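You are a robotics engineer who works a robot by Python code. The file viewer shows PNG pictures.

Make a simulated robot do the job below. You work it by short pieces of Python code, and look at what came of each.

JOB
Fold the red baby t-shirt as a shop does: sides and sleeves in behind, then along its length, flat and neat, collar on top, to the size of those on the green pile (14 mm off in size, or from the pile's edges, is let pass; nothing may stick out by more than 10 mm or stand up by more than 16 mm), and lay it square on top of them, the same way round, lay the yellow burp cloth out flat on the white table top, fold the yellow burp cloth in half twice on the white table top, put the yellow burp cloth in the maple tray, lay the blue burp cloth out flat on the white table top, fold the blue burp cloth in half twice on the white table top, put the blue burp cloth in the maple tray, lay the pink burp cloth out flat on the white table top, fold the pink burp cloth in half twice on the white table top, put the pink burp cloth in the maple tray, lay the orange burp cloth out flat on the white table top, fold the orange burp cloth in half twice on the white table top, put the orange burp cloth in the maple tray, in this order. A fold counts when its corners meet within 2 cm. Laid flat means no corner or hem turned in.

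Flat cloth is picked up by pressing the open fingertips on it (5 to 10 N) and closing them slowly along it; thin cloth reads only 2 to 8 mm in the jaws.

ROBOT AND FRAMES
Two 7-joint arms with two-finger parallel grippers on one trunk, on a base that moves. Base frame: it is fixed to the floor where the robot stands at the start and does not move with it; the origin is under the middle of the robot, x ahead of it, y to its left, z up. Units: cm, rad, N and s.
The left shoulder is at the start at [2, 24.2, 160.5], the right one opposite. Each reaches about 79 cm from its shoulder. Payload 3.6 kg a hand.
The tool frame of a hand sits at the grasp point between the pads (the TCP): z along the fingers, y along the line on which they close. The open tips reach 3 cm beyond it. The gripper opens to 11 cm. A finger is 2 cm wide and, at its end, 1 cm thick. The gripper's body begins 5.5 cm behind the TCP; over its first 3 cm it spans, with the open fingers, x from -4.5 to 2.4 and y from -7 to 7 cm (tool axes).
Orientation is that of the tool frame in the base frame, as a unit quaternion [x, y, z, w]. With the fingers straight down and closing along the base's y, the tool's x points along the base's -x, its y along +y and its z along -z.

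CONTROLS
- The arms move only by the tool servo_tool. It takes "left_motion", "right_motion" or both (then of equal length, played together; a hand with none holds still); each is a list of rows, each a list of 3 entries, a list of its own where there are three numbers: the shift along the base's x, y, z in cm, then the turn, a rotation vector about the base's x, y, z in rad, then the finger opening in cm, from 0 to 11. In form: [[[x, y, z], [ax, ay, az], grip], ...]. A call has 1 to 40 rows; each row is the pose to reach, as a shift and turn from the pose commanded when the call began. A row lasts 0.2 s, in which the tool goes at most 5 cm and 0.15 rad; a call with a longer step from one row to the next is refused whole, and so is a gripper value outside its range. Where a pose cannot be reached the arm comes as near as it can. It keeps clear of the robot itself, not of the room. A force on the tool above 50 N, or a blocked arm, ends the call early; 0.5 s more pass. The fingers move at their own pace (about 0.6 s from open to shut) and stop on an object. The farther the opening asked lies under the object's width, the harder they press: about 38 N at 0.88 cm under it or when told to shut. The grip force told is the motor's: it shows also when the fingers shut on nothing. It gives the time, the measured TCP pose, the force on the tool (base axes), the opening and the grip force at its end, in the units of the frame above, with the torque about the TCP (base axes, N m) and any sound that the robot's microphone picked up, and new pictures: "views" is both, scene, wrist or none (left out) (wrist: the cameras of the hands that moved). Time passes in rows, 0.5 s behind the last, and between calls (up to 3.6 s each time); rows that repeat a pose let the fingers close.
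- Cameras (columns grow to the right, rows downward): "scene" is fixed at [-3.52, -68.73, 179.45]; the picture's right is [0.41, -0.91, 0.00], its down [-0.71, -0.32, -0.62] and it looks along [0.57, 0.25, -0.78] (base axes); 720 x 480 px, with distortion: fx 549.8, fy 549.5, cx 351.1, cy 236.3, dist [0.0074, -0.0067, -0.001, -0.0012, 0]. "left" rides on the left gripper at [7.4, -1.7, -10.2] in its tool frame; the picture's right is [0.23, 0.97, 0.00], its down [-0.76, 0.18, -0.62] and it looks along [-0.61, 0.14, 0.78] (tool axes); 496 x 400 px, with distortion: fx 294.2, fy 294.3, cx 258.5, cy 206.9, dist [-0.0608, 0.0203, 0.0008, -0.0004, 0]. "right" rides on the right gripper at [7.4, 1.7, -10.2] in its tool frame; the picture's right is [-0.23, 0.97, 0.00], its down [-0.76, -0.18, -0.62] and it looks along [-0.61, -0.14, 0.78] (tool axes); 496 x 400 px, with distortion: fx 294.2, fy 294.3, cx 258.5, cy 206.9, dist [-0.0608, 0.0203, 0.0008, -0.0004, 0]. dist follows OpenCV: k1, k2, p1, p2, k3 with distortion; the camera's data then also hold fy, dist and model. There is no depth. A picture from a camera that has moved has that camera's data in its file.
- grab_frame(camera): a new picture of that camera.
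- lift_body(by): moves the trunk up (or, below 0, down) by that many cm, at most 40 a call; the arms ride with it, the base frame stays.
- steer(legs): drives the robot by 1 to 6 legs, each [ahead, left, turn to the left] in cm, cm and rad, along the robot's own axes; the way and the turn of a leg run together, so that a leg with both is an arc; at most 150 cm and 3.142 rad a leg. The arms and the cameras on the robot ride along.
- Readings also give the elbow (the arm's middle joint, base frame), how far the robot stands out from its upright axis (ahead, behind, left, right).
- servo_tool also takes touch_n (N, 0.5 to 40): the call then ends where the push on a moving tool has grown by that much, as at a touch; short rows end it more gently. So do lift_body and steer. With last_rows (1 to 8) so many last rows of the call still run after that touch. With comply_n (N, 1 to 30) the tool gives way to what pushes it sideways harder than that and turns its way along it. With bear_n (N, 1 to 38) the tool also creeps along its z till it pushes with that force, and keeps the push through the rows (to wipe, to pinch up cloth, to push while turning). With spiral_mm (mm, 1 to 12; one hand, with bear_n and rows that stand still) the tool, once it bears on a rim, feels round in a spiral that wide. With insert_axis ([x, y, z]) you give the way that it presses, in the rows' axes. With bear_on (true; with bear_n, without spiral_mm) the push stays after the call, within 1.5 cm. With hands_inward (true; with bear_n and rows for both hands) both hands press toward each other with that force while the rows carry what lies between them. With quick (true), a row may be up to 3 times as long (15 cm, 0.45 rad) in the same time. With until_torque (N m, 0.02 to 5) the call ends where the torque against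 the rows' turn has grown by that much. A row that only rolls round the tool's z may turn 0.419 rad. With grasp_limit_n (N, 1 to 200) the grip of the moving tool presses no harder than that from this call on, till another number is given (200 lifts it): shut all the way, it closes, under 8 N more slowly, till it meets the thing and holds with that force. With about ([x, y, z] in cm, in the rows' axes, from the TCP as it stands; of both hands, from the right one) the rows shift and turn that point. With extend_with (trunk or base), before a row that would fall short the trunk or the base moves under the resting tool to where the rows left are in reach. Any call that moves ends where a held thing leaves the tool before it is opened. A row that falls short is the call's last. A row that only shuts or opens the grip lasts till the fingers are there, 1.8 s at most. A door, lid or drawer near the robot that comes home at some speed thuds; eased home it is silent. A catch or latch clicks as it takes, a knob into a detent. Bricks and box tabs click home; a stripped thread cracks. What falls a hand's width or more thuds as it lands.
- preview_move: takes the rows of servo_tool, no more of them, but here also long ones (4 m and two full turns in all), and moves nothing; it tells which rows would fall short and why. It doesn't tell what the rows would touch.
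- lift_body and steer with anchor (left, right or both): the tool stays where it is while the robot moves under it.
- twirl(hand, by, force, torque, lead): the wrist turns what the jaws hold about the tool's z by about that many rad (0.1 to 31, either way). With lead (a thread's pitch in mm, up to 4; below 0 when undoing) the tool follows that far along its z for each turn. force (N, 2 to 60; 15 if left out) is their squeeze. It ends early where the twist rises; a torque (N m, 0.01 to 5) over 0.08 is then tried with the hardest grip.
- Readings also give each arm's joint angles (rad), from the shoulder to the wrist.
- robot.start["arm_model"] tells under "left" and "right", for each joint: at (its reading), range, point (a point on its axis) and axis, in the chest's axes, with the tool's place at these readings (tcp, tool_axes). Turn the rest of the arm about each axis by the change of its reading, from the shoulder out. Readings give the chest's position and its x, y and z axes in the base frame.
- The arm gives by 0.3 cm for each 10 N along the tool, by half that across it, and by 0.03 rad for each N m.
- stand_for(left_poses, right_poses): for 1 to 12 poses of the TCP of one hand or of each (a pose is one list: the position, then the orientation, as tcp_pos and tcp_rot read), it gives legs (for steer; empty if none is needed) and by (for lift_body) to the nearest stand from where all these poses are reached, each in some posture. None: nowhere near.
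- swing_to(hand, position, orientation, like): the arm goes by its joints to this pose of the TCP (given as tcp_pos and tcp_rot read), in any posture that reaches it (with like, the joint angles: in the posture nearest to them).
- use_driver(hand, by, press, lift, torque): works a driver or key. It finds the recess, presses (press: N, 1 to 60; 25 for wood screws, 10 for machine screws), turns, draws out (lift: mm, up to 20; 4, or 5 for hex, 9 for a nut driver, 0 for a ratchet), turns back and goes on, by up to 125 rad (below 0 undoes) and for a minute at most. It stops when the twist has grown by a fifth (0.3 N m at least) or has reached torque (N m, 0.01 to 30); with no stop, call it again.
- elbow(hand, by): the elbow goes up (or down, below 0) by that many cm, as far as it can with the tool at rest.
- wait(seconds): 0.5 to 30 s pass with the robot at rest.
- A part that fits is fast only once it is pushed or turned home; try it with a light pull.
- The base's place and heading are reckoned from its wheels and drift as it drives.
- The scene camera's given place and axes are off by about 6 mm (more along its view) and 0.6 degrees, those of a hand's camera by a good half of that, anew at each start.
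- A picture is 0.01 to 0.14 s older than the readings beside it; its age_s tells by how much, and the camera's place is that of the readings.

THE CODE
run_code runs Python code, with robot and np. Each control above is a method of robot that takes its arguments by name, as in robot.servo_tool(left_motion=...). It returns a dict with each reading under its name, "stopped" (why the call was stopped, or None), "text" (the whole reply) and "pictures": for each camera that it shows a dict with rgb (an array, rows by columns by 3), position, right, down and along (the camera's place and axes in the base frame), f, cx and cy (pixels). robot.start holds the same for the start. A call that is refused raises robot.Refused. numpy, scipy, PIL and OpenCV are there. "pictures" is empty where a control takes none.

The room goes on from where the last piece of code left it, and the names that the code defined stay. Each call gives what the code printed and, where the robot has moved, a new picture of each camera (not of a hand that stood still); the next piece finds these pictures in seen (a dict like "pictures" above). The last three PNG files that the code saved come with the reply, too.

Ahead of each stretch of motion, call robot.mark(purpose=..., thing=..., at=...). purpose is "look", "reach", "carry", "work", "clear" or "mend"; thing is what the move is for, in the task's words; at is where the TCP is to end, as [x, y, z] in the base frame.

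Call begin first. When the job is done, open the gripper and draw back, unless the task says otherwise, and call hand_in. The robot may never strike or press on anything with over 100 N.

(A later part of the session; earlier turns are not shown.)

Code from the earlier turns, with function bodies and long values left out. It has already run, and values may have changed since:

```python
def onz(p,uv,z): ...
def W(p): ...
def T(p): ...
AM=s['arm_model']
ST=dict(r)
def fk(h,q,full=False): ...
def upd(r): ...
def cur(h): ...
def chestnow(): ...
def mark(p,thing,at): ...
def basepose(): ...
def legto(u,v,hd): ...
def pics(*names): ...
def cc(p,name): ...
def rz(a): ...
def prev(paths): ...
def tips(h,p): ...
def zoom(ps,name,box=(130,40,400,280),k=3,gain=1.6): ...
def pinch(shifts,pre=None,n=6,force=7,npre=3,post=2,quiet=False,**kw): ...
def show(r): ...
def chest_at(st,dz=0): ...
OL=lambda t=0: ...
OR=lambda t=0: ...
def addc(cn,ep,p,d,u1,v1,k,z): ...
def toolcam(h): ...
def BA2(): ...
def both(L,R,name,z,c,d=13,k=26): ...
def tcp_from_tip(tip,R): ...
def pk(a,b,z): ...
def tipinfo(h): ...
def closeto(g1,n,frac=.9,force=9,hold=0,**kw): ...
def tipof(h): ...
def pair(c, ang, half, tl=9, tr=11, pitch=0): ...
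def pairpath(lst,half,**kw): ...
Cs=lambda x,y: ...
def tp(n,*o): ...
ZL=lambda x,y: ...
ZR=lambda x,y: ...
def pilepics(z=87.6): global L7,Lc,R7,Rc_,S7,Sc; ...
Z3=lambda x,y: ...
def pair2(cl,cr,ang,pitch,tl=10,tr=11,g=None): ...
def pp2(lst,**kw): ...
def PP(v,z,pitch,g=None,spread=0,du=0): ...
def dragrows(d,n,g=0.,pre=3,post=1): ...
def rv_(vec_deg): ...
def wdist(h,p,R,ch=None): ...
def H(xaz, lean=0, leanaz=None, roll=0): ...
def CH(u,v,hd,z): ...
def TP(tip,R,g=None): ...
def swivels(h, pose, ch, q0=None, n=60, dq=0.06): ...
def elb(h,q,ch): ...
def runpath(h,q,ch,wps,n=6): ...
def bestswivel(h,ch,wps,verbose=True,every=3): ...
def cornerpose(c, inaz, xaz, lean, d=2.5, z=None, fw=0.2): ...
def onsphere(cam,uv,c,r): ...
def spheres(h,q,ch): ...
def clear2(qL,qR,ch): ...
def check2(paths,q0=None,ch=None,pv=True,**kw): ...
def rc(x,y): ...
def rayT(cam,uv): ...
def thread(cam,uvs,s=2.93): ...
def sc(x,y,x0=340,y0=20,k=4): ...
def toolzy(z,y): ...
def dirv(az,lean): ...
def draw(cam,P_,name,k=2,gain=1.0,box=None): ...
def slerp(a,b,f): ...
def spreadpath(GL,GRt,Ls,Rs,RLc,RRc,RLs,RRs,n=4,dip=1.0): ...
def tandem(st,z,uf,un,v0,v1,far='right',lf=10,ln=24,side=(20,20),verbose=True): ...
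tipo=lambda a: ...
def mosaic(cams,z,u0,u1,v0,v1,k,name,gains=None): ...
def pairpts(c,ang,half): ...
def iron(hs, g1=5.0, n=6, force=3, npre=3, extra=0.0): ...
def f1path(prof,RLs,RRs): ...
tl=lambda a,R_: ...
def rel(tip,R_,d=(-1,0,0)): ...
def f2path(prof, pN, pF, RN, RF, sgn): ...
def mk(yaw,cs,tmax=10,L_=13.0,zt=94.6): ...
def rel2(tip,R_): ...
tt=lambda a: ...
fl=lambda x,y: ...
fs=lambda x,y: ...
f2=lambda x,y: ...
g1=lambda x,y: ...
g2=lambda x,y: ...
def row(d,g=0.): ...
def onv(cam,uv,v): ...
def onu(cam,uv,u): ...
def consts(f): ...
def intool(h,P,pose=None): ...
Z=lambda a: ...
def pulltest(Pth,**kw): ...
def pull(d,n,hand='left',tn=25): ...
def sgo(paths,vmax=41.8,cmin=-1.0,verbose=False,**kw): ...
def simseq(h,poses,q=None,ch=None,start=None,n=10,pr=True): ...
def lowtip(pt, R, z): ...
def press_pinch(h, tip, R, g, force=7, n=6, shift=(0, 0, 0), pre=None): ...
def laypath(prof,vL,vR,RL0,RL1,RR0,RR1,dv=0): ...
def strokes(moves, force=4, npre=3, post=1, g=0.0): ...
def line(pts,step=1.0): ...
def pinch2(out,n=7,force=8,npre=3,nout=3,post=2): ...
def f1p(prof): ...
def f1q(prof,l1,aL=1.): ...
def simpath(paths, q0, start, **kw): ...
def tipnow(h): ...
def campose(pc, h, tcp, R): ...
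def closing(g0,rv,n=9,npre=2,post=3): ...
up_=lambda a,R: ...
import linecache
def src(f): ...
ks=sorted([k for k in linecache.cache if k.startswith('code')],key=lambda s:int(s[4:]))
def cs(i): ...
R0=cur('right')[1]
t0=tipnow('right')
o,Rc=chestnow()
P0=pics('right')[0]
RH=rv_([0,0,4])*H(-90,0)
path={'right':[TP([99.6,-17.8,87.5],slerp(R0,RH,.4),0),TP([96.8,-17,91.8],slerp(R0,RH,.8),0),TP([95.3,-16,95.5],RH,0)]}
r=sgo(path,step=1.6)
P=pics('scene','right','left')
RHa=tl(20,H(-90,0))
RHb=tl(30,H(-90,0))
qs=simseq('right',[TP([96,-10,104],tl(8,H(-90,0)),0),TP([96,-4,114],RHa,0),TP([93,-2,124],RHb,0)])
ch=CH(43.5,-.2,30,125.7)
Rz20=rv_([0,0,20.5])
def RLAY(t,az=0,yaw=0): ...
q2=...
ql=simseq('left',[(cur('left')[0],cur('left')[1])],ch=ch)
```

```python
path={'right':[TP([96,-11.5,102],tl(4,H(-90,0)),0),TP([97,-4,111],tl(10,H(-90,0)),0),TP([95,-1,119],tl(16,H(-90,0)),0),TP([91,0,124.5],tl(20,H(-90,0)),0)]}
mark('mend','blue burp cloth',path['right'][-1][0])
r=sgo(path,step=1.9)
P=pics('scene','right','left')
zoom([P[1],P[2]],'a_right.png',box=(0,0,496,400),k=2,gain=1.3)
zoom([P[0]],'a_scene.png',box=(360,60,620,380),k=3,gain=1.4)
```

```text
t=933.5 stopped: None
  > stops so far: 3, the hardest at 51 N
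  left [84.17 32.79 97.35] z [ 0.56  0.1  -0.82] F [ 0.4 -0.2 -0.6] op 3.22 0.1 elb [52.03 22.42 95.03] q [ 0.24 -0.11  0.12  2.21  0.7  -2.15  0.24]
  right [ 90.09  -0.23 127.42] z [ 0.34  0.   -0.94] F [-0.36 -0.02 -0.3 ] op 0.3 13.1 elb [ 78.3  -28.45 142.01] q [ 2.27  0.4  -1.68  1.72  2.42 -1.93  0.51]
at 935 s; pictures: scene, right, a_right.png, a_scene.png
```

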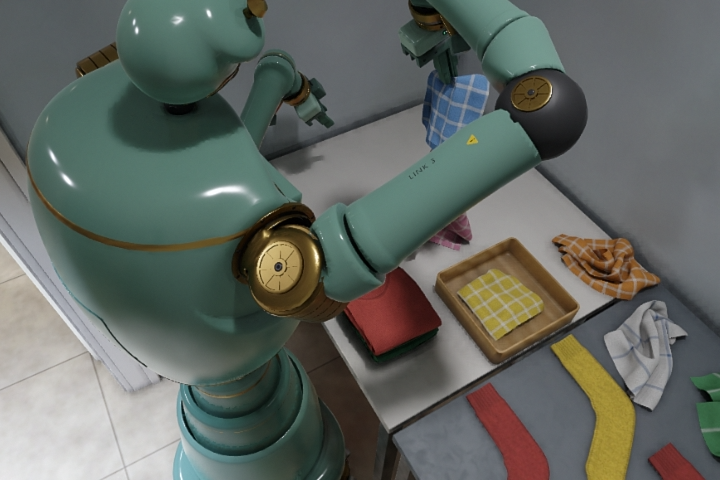

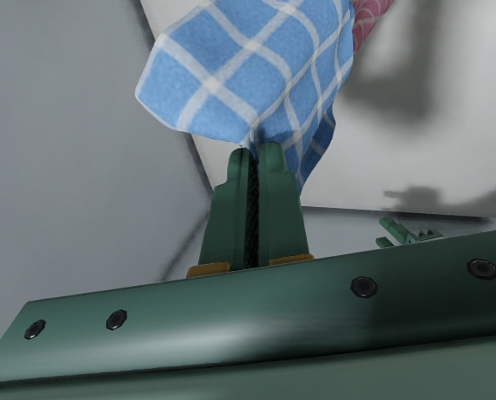

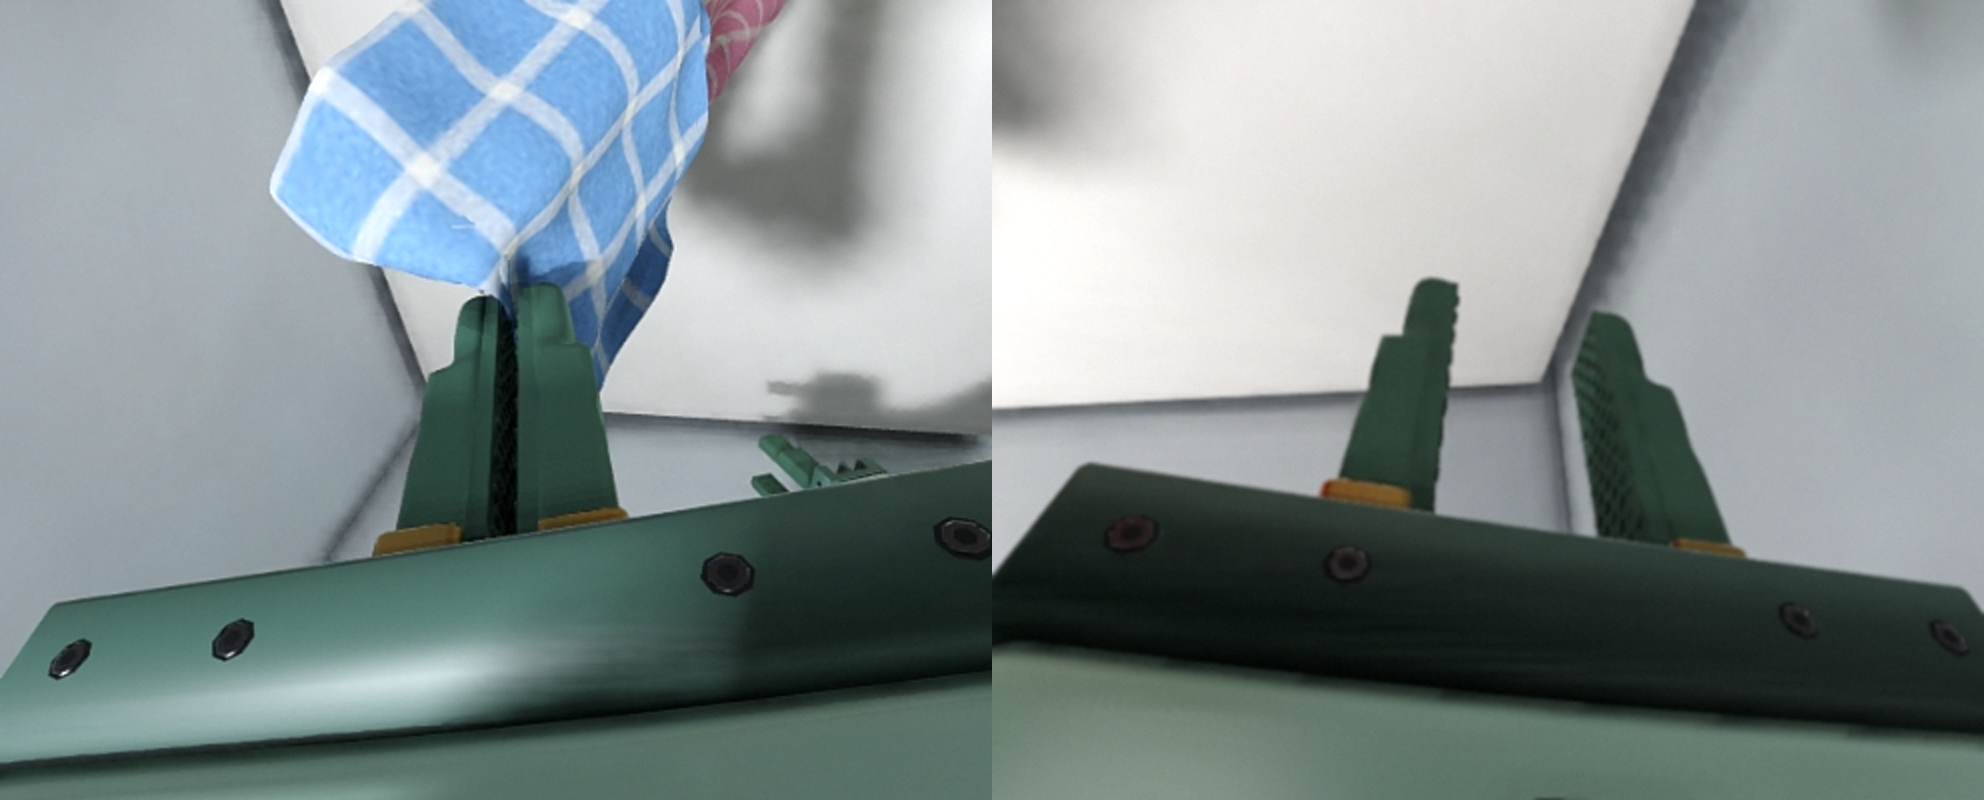

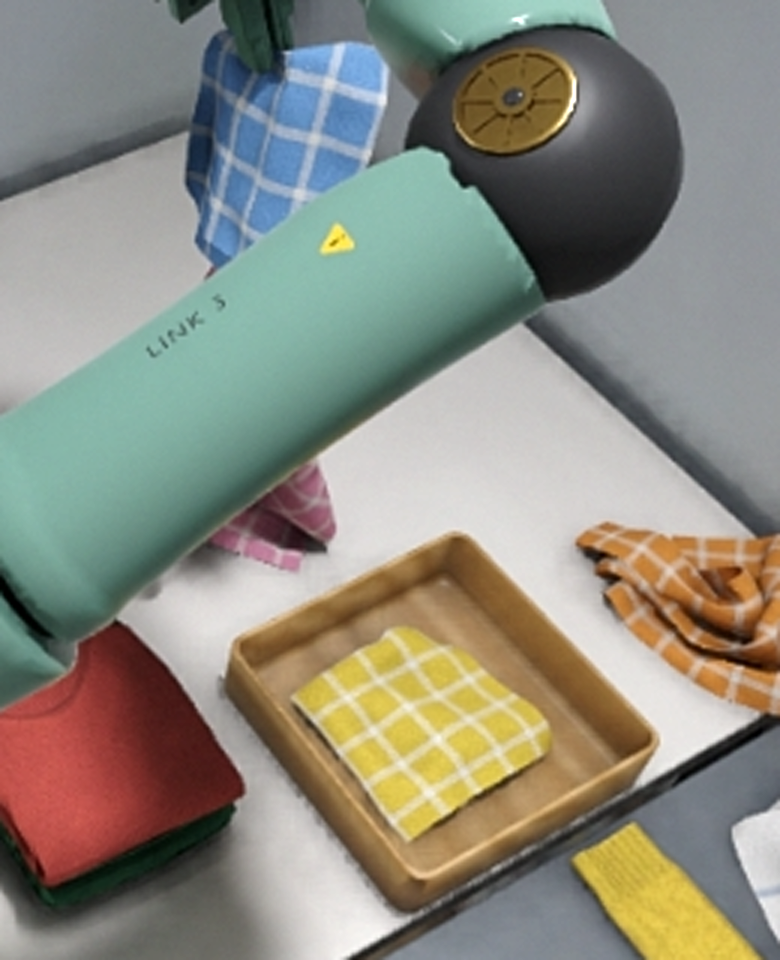

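```python
lg=legto(43.3,3,32);print(lg)
mark('mend','blue burp cloth',[86,21,127.4])
r=upd(robot.steer(legs=[lg],anchor='left'));show(r);print(basepose())
P=pics('scene','right','left')
zoom([P[1],P[2]],'a_right.png',box=(0,0,496,400),k=2,gain=1.3)
zoom([P[0]],'a_scene.png',box=(260,20,560,320),k=3,gain=1.4)
```

```text
[0.9256629607048202, 3.0706813473674734, 0.39333284828625226]
t=936.0 stopped: None
  > stops so far: 3, the hardest at 51 N
  > cut short: leg 1
  left [84.26 32.72 97.42] z [ 0.56  0.11 -0.82] F [ 0.24 -0.32  0.4 ] op 3.22 0.1 elb [52.03 22.9  95.6 ] q [ 0.26 -0.13  0.06  2.17  0.66 -2.14  0.24]
  right [ 90.2    2.16 127.37] z [ 0.34  0.02 -0.94] F [ 0.58  0.06 -1.2 ] op 0.3 13.5 elb [ 79.51 -26.62 142.33] q [ 2.27  0.4  -1.68  1.72  2.42 -1.93  0.51]
(array([43.08,  0.  ]), np.float64(12.041997927426936))
at 938 s; pictures: scene, right, a_right.png, a_scene.png
```

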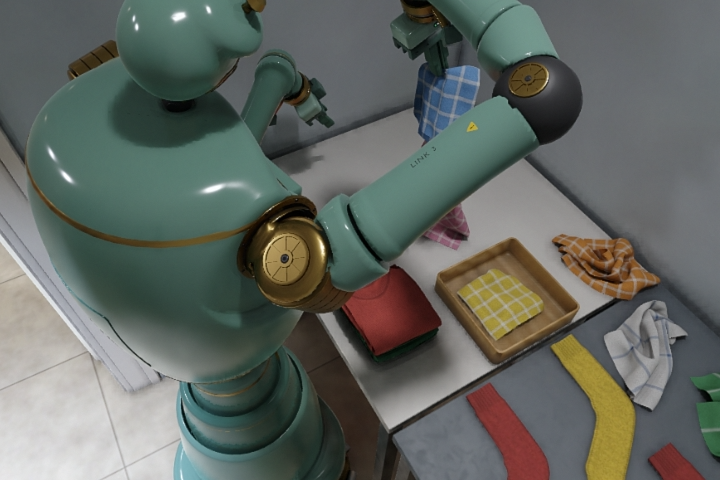

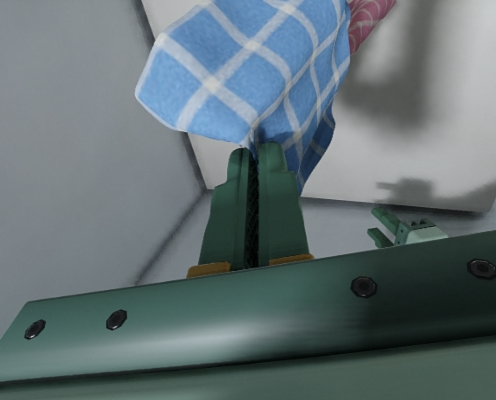

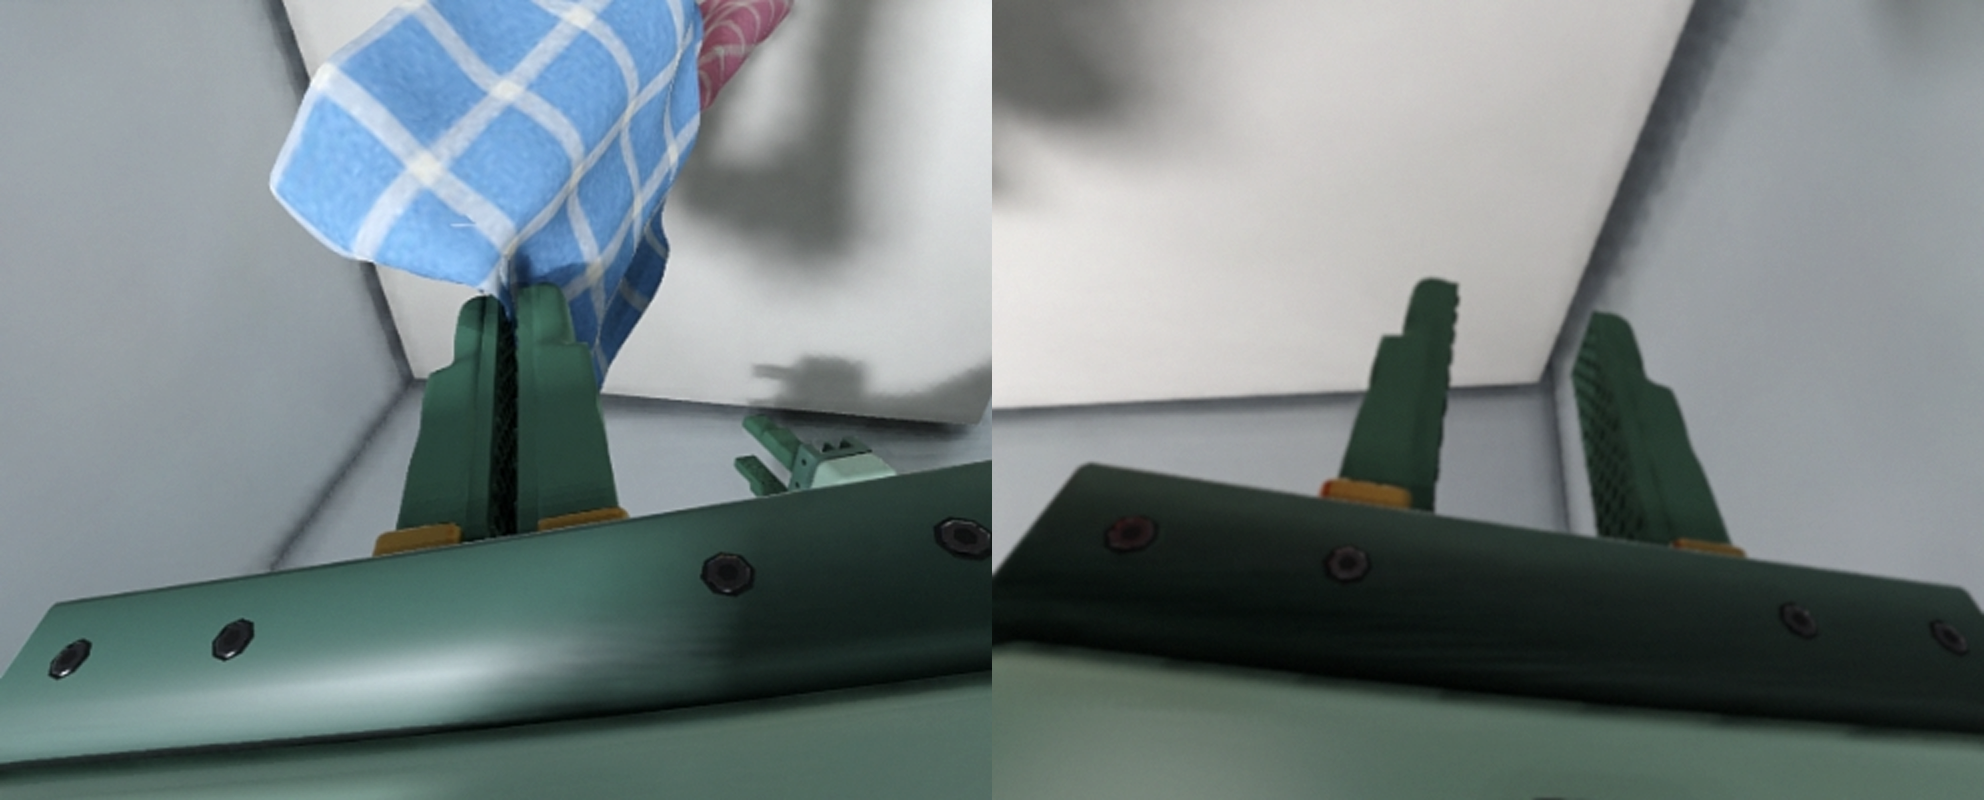

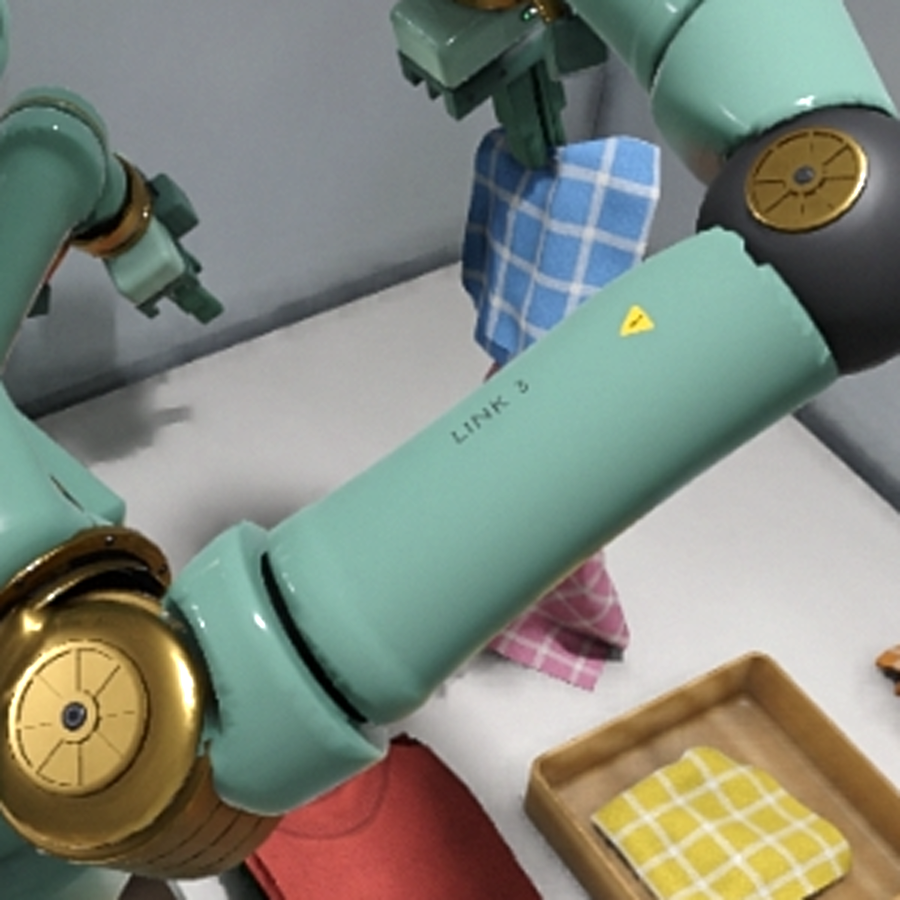

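```python
print(r['text'])
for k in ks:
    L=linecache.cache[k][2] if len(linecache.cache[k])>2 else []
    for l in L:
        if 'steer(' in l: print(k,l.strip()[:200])
```

```text
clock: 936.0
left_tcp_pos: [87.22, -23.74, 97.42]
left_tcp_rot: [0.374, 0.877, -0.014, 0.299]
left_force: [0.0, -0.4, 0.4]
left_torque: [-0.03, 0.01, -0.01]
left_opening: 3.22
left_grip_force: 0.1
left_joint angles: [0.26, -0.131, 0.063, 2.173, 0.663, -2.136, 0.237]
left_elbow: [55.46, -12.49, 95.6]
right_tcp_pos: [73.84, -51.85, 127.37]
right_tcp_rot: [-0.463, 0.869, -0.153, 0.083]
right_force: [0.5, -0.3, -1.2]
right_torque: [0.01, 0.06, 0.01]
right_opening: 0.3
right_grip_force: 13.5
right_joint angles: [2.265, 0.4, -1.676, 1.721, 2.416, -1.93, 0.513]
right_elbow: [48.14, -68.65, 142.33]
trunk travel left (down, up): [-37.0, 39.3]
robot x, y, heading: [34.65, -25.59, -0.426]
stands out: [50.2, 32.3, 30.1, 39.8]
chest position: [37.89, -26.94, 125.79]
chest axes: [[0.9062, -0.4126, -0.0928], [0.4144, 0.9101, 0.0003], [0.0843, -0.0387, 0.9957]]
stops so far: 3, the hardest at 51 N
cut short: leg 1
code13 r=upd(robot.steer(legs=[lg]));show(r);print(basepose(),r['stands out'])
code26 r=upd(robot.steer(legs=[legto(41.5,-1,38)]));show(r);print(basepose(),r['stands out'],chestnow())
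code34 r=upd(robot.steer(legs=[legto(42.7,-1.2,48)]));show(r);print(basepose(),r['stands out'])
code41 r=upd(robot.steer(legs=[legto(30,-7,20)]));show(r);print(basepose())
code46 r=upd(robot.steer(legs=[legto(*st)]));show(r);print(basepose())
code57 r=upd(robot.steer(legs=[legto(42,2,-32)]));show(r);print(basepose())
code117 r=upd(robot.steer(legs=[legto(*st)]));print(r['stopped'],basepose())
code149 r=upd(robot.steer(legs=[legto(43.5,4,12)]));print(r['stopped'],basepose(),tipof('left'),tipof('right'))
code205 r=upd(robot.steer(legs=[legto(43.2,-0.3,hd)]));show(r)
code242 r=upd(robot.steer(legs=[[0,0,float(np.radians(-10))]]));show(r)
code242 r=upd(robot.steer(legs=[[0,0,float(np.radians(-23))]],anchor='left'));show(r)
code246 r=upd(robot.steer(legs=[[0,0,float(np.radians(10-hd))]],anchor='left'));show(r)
at 938 s; pictures: none, as the robot has not moved
```

```python
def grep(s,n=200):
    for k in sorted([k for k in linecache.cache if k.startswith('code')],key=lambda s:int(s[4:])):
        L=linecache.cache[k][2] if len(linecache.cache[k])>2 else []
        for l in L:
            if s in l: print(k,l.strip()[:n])
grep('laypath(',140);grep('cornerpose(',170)
```

```text
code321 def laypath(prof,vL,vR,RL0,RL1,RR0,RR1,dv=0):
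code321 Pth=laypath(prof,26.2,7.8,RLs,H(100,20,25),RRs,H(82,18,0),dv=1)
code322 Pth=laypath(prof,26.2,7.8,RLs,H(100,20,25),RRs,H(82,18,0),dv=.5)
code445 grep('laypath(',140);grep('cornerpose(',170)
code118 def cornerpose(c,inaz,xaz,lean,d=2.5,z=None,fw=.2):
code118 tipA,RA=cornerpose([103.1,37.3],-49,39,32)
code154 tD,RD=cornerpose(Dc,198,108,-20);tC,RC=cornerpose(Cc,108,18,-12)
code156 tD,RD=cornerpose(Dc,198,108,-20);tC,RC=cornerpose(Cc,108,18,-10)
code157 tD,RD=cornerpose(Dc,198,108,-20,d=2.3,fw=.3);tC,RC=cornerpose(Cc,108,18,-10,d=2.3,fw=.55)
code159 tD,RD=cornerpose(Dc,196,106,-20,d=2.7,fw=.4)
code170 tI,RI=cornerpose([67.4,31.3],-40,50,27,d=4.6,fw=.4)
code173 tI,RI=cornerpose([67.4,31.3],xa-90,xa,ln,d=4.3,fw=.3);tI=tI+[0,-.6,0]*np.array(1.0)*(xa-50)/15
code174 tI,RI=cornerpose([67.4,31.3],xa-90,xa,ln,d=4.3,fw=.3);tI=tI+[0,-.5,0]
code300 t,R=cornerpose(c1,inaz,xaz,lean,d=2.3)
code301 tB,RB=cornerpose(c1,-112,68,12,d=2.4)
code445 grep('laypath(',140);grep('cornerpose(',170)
at 938 s; pictures: none, as the robot has not moved
```

```python
bp,hd=basepose();p,R,g=cur('left')
def rel(p,R,bp,hd,bp2,hd2):
    # pose that is, for the present base, what (p,R) is for the base at bp2,hd2
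    d=np.array(p,float)-np.r_[bp2,0];Rz_=rz(hd-hd2)
    return np.r_[bp,0]+Rz_.apply(d),rv_([0,0,hd-hd2])*R
pth={'left':[(*rel(p,R,bp,hd,bp+f*(np.array([43.3,3])-bp),hd+f*(32-hd)),3.2) for f in (.25,.5,.75,1)]}
check2(pth,step=1.5)
RV=H(105,25,15)
for p1 in ([88,29,101],[92,29,102]):
    pth={'left':[(np.array(p1,float),RV,3.2)]+[(*rel(p1,RV,bp,hd,bp+f*(np.array([43.3,3])-bp),hd+f*(32-hd)),3.2) for f in (.25,.5,.75,1)]}
    check2(pth,step=2)
    check2({'left':pth['left'][:1]},pv=False)
```

```text
16 rows: every row is in reach
  left q_end [ 0.39 -0.27 -0.34  1.85  0.51 -1.97  0.23] elb [56.4 18.4 97.9] | arm max v 38.9, elbow min z 95.6, q2min -0.27 q4min 1.85 q6 -2.12..-1.97 err 0.0
  clearance 14.0 (11, 23) row 15
22 rows: every row is in reach
  left q_end [ 0.73 -0.2  -0.58  1.61  0.9  -2.31 -0.37] elb [ 64.4  21.4 102.7] | arm max v 39.3, elbow min z 95.6, q2min -0.20 q4min 1.61 q6 -2.64..-2.15 err 0.0
  clearance 4.8 (11, 23) row 21
  left q_end [ 0.52 -0.05 -0.16  1.99  1.03 -2.64 -0.3 ] elb [59.  26.4 98.5] | arm max v 39.2, elbow min z 95.6, q2min -0.12 q4min 1.99 q6 -2.64..-2.15 err 0.0
  clearance 19.8 (11, 19) row 10
22 rows: every row is in reach
  left q_end [ 0.86 -0.24 -0.58  1.4   0.87 -2.18 -0.43] elb [ 67.2  20.8 105.8] | arm max v 39.3, elbow min z 95.7, q2min -0.24 q4min 1.40 q6 -2.54..-2.15 err 0.0
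  clearance 2.1 (11, 23) row 21
  left q_end [ 0.65 -0.02 -0.19  1.82  0.99 -2.54 -0.33] elb [ 62.1  27.7 100.6] | arm max v 39.2, elbow min z 95.6, q2min -0.12 q4min 1.82 q6 -2.54..-2.15 err 0.0
  clearance 19.2 (11, 19) row 10
at 938 s; pictures: scene
```

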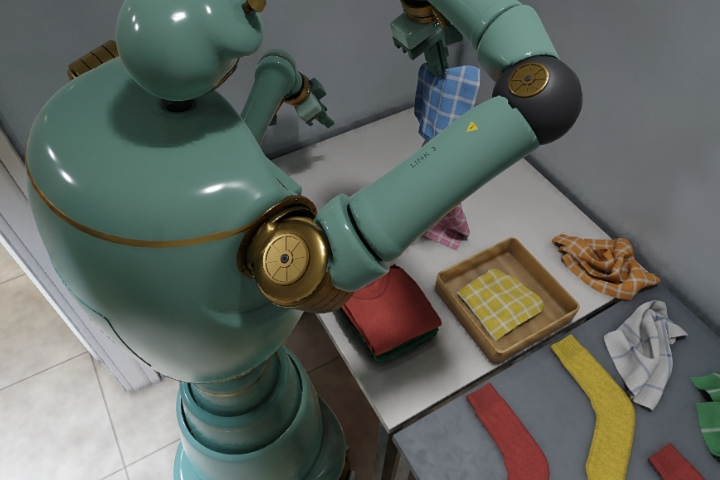

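```python
ch=chestnow()
for q in swivels('left',cur('left'),ch,ST['left_joint angles']):
    e=ch[0]+ch[1]@fk('left',q,True)[2][3]
    if e[2]<102: print(q.round(2),e.round(1))
```

```text
[ 0.39  0.58 -0.44  2.17  1.   -1.95  0.91] [ 50.3  42.8 100.9]
[ 0.36  0.51 -0.38  2.17  0.98 -1.99  0.86] [50.1 41.1 99.6]
[ 0.33  0.44 -0.32  2.17  0.96 -2.03  0.8 ] [50.  39.2 98.5]
[ 0.31  0.37 -0.27  2.17  0.93 -2.06  0.74] [50.  37.2 97.6]
[ 0.29  0.3  -0.21  2.17  0.9  -2.08  0.68] [50.  35.1 96.8]
[ 0.27  0.22 -0.16  2.17  0.87 -2.11  0.61] [50.2 33.  96.1]
[ 0.26  0.15 -0.12  2.17  0.83 -2.12  0.54] [50.4 30.9 95.7]
[ 0.26  0.08 -0.07  2.17  0.79 -2.13  0.47] [50.7 28.8 95.4]
[ 0.25  0.01 -0.03  2.17  0.75 -2.13  0.39] [51.  26.7 95.3]
[ 0.25 -0.06  0.02  2.17  0.7  -2.13  0.31] [51.4 24.7 95.4]
[ 0.26 -0.13  0.06  2.17  0.65 -2.13  0.24] [51.9 22.8 95.6]
[ 0.26 -0.19  0.1   2.17  0.61 -2.11  0.16] [52.4 21.  95.9]
[ 0.27 -0.26  0.14  2.17  0.56 -2.1   0.08] [52.9 19.2 96.3]
[ 0.28 -0.32  0.18  2.17  0.51 -2.08  0.01] [53.5 17.6 96.9]
at 938 s; pictures: none, as the robot has not moved
```

```python
bp,hd=basepose();tgt=np.array([43.3,2.])
for p1,RV in (([78,29.5,96],H(105,30,15)),([80,30,97],H(110,30,20)),([79,30,95],H(115,25,20))):
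    pp,RR=rel(p1,RV,bp,hd,tgt,32);print(pp.round(1))
    q=check2({'left':[(pp,RR,3.2)]})
    sp=spheres('left',q['left'],CH(*tgt,32,125.8));print('   after turn max v %.1f'%(sp[:,1]+sp[:,3]).max())
    q2=simseq('right',[TP([80,16,122],RLAY(20,20,5),0),TP([82,16.5,112],RLAY(15,20),0),TP([92,16.5,100],RLAY(15,20),0),TP([102,16.5,88],RLAY(18,20),0),TP([109.5,16.5,81.3],RLAY(22,30),0)],ch=CH(*tgt,32,125.8),pr=(p1[0]==78))
    print('   clear',[round(clear2(q['left'],x,CH(*tgt,32,125.8))[0],1) for x in q2])
```

```text
[85.1 14.  96. ]
14 rows: every row is in reach
  left q_end [ 0.38  0.03 -0.61  2.05  0.81 -2.21 -0.44] elb [54.5 26.5 96.4] | arm max v 38.8, elbow min z 95.2, q2min -0.12 q4min 2.05 q6 -2.21..-2.12 err 0.0
  clearance 16.8 (11, 19) row 13
   after turn max v 37.7
   r [ 79.   15.6 124.8] q [ 2.41  0.43 -1.75  2.05  2.45 -1.77  1.  ] elb [ 84. -13. 145.] maxv 24.8 marg 0.42 q4min 1.76 err 0.0
   r [ 81.3  16.2 114.9] q [ 2.17  0.44 -1.85  2.08  2.19 -1.63  1.06] elb [ 88. -11. 139.] maxv 20.4 marg 0.43 q4min 2.06 err 0.0
   r [ 91.3  16.2 102.9] q [ 1.83  0.54 -1.93  1.86  1.8  -1.5   0.79] elb [ 91. -13. 130.] maxv 20.4 marg 0.44 q4min 1.86 err 0.0
   r [101.1  16.2  90.9] q [ 1.53  0.51 -1.93  1.42  1.52 -1.22  0.42] elb [ 91. -12. 121.] maxv 20.4 marg 0.63 q4min 1.42 err 0.0
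   r [108.5  15.9  84.1] q [ 1.34  0.41 -1.86  0.94  1.49 -0.9   0.  ] elb [ 89.  -9. 116.] maxv 20.2 marg 0.64 q4min 0.94 err 0.0
   clear [np.float64(11.9), np.float64(6.4), np.float64(6.6), np.float64(14.2), np.float64(20.7)]
[87.1 13.8 97. ]
13 rows: every row is in reach
  left q_end [ 0.44 -0.03 -0.6   1.97  0.77 -2.25 -0.37] elb [56.5 25.  97.2] | arm max v 38.7, elbow min z 95.4, q2min -0.12 q4min 1.97 q6 -2.25..-2.13 err 0.0
  clearance 14.5 (11, 23) row 12
   after turn max v 37.4
   clear [np.float64(9.9), np.float64(4.7), np.float64(5.9), np.float64(12.8), np.float64(19.4)]
[86.2 14.1 95. ]
13 rows: every row is in reach
  left q_end [ 0.4  -0.07 -0.55  1.94  0.79 -2.3  -0.31] elb [55.6 23.6 96.8] | arm max v 38.8, elbow min z 95.4, q2min -0.12 q4min 1.94 q6 -2.30..-2.13 err 0.0
  clearance 15.1 (11, 23) row 12
   after turn max v 37.3
   clear [np.float64(10.7), np.float64(5.7), np.float64(7.3), np.float64(13.7), np.float64(19.8)]
at 938 s; pictures: scene
```

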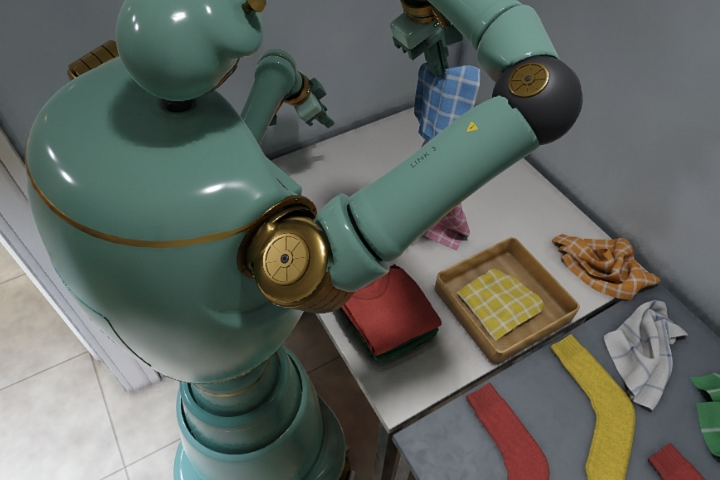

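```python
RV=H(105,30,15);pp,RR=rel([77.5,31.3,96],RV,bp,hd,tgt,32)
mark('reach','pink burp cloth',[77.5,31.3,96])
r=sgo({'left':[(pp,RR,3.2)]},step=3.5,quiet=True)
PA=pics('left')[0]
mark('mend','blue burp cloth',[86.5,20,127.4])
r=upd(robot.steer(legs=[legto(*tgt,32)]));show(r);print(basepose())
P=pics('scene','right','left')
zoom([PA,P[2]],'a_left.png',box=(0,0,496,400),k=2,gain=1.3)
zoom([P[0]],'a_scene.png',box=(260,0,560,300),k=3,gain=1.4)
```

```text
t=942.9 stopped: None
  > stops so far: 3, the hardest at 51 N
  left [77.85 30.57 95.99] z [ 0.49  0.12 -0.87] F [-0.12  0.16  0.2 ] op 3.22 0.0 elb [44.68 31.62 96.21] q [ 0.38  0.06 -0.56  2.07  0.85 -2.21 -0.47]
  right [ 87.08  19.29 127.42] z [ 0.32  0.13 -0.94] F [ 0.41 -1.06 -0.6 ] op 0.3 13.4 elb [ 86.39 -11.32 142.14] q [ 2.27  0.4  -1.68  1.72  2.42 -1.93  0.51]
(array([43.24,  2.37]), np.float64(31.178788284796433))
at 945 s; pictures: scene, right, left, a_left.png, a_scene.png
```

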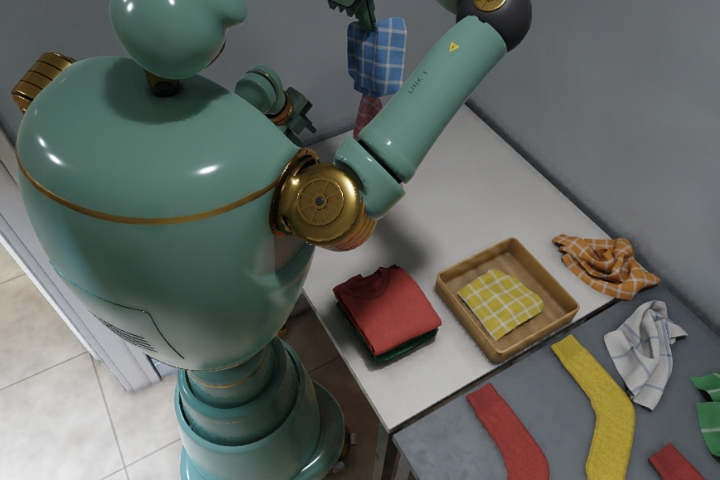

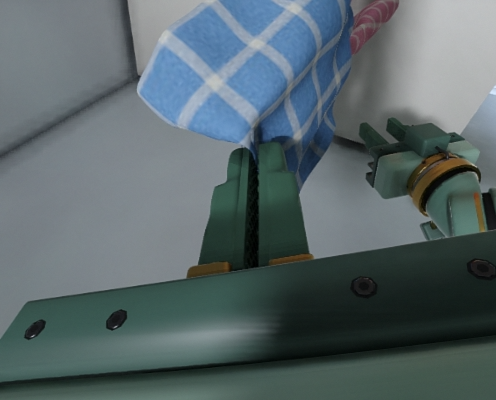

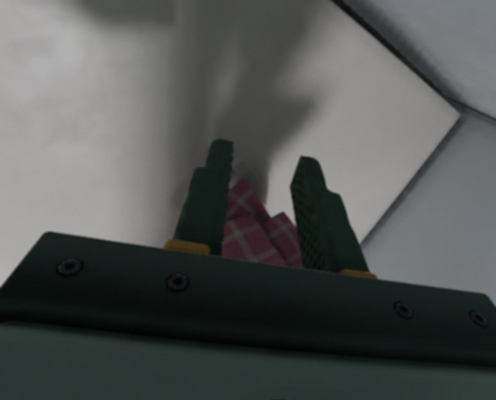

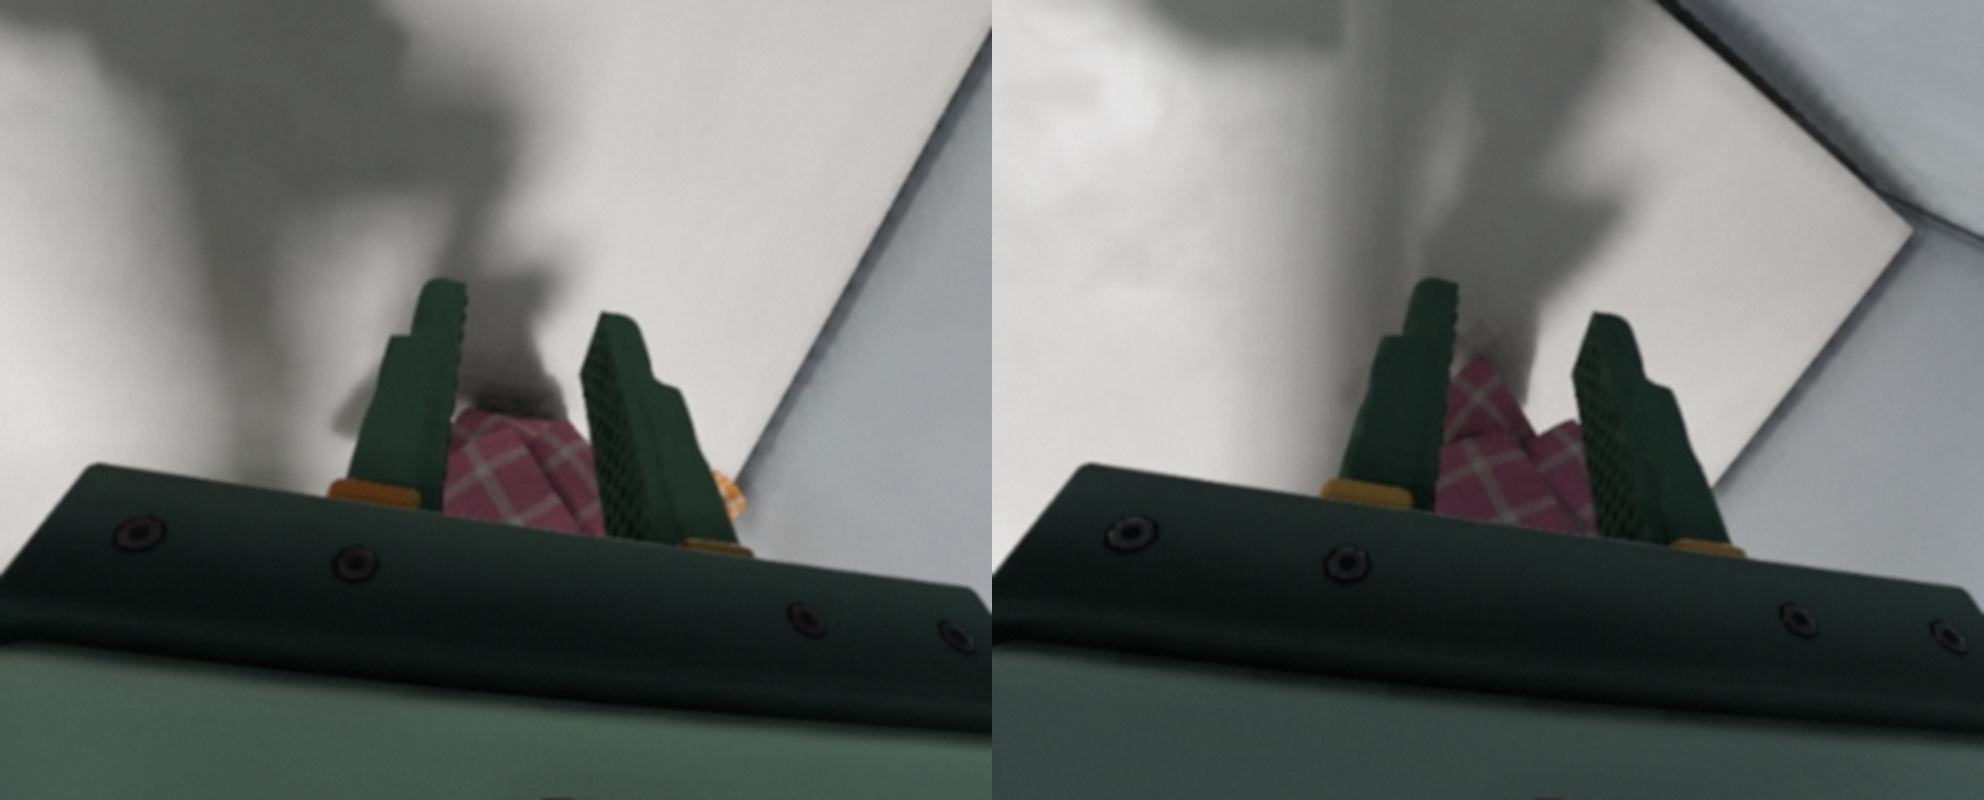

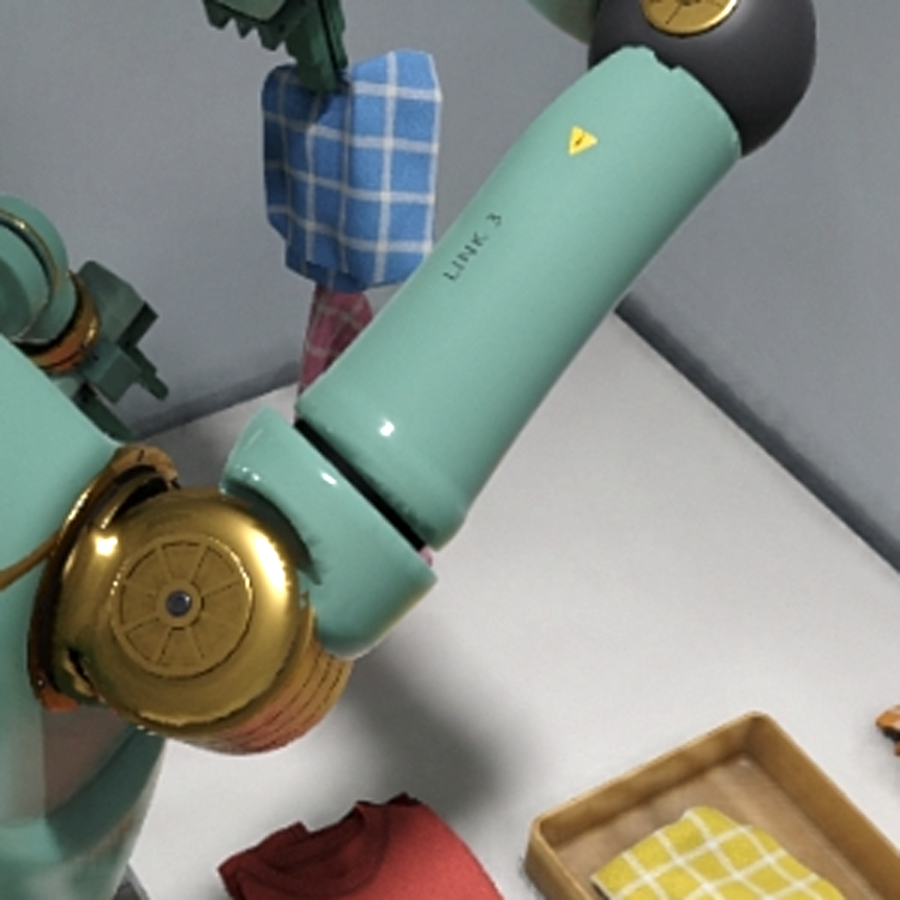

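```python
ps,pr,pl=[cc(p,n) for p,n in zip(P,['scene','right','left'])]
print(tipnow('right'))
zoom([P[0]],'a_scene.png',box=(330,0,430,150),k=7,gain=1.5)
zoom([P[1]],'a_right.png',box=(120,0,410,210),k=4,gain=1.3)
zoom([P[2]],'a_left.png',box=(190,130,330,280),k=6,gain=2.6)
for z in (80,81,82,83,84): print(z,T(onz(pl,(245,177),z)),T(onz(pr,(396,3),z)))
```

```text
[ 88.02  19.68 124.6 ]
80 [90.45 22.52 80.  ] [82.08 17.6  80.  ]
81 [89.56 23.09 81.  ] [82.13 17.48 81.  ]
82 [88.67 23.67 82.  ] [82.19 17.36 82.  ]
83 [87.79 24.24 83.  ] [82.24 17.24 83.  ]
84 [86.9  24.82 84.  ] [82.29 17.12 84.  ]
at 945 s; pictures: a_scene.png, a_right.png, a_left.png
```

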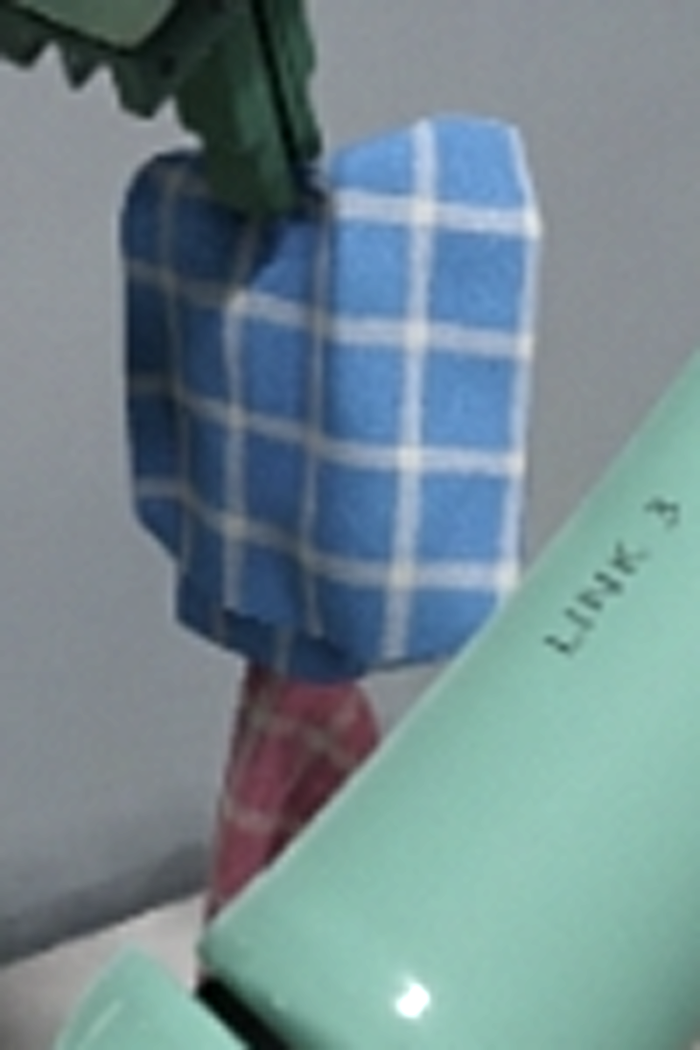

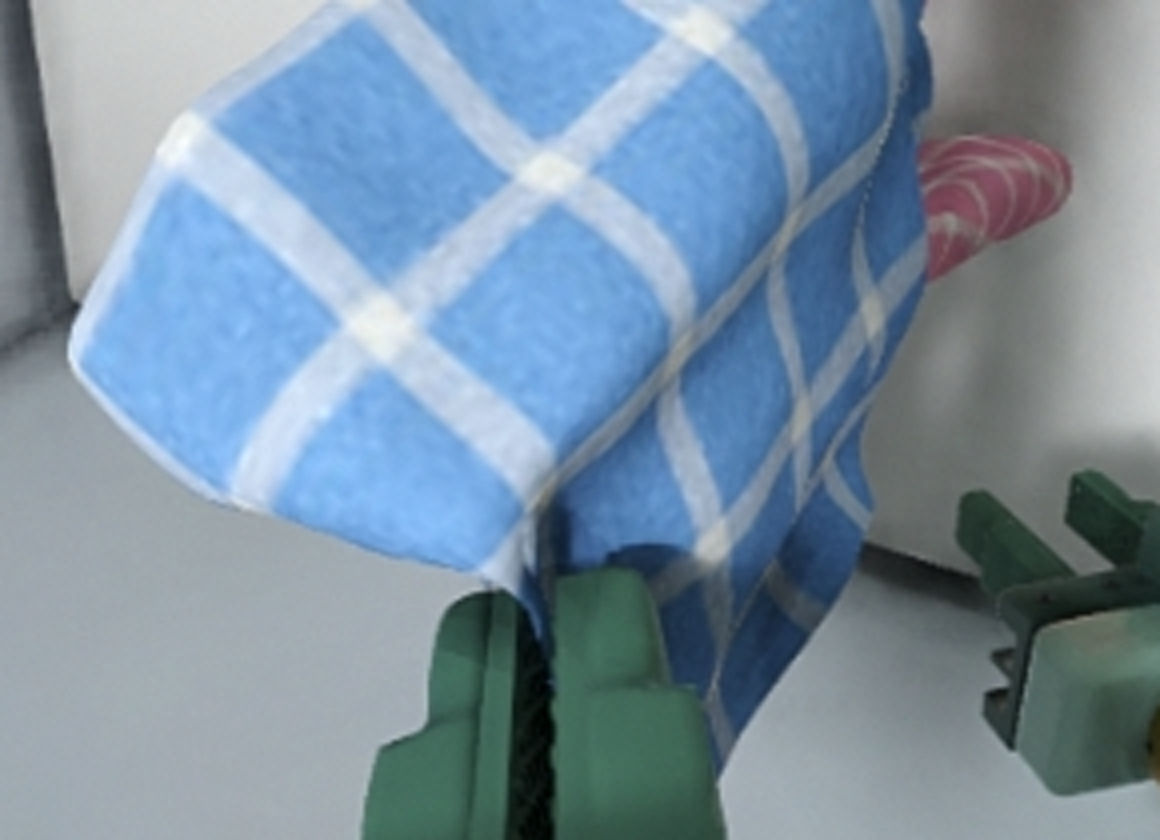

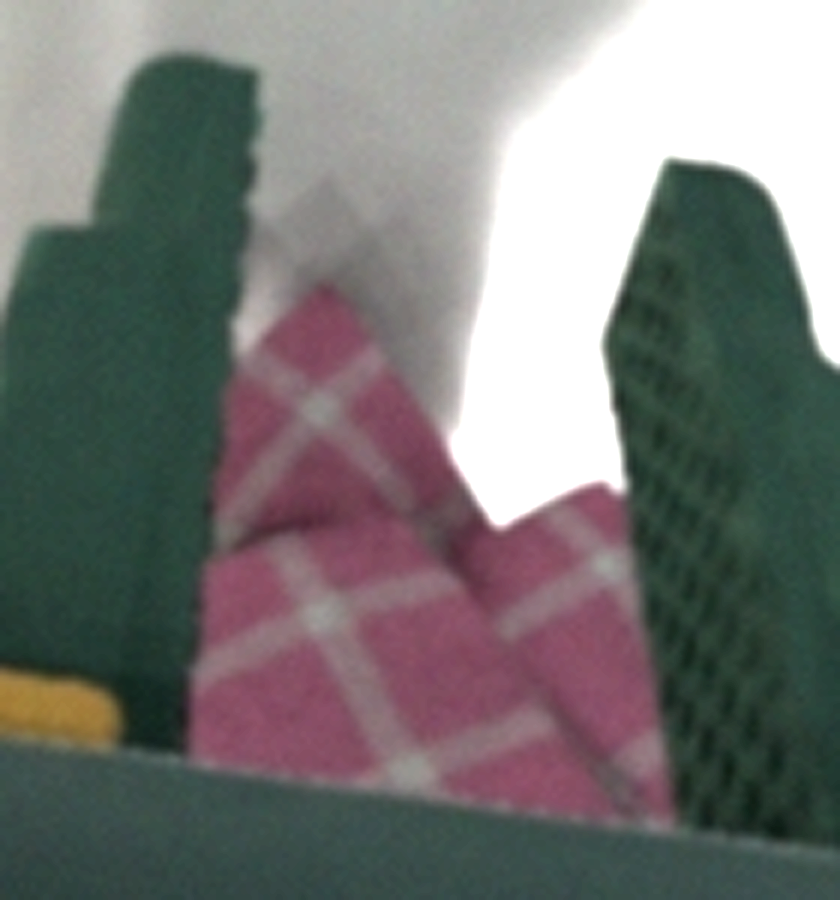

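```python
S_=lambda x,y:(ps,(330+x/7,y/7));R_=lambda x,y:(pr,(120+x/4,y/4))
a=tp('corner',S_(515,128),R_(72,360));b=tp('x1',S_(423,212),R_(380,328));c=tp('x2',S_(535,222),R_(180,140));d=tp('x3',S_(235,303),R_(710,545));e=tp('x4',S_(418,335),R_(548,175));f=tp('x5',S_(235,415),R_(800,420));g=tp('x6',S_(168,280),R_(770,580))
P2=pics('scene','right','left')
zoom([P2[2]],'a_left.png',box=(190,130,330,280),k=5,gain=2.6)
```

```text
corner [ 93.57  17.14 125.65] [0.06, 0.06]
x1 [ 90.35  16.38 124.62] [0.07, 0.07]
x2 [ 92.93  15.09 124.25] [0.03, 0.03]
x3 [ 86.79  19.76 121.26] [0.02, 0.02]
x4 [ 89.61  15.29 121.91] [0.0, 0.0]
x5 [ 86.25  18.8  118.61] [0.0, 0.0]
x6 [ 85.47  20.11 121.87] [0.55, 0.55]
at 947 s; pictures: a_left.png
```

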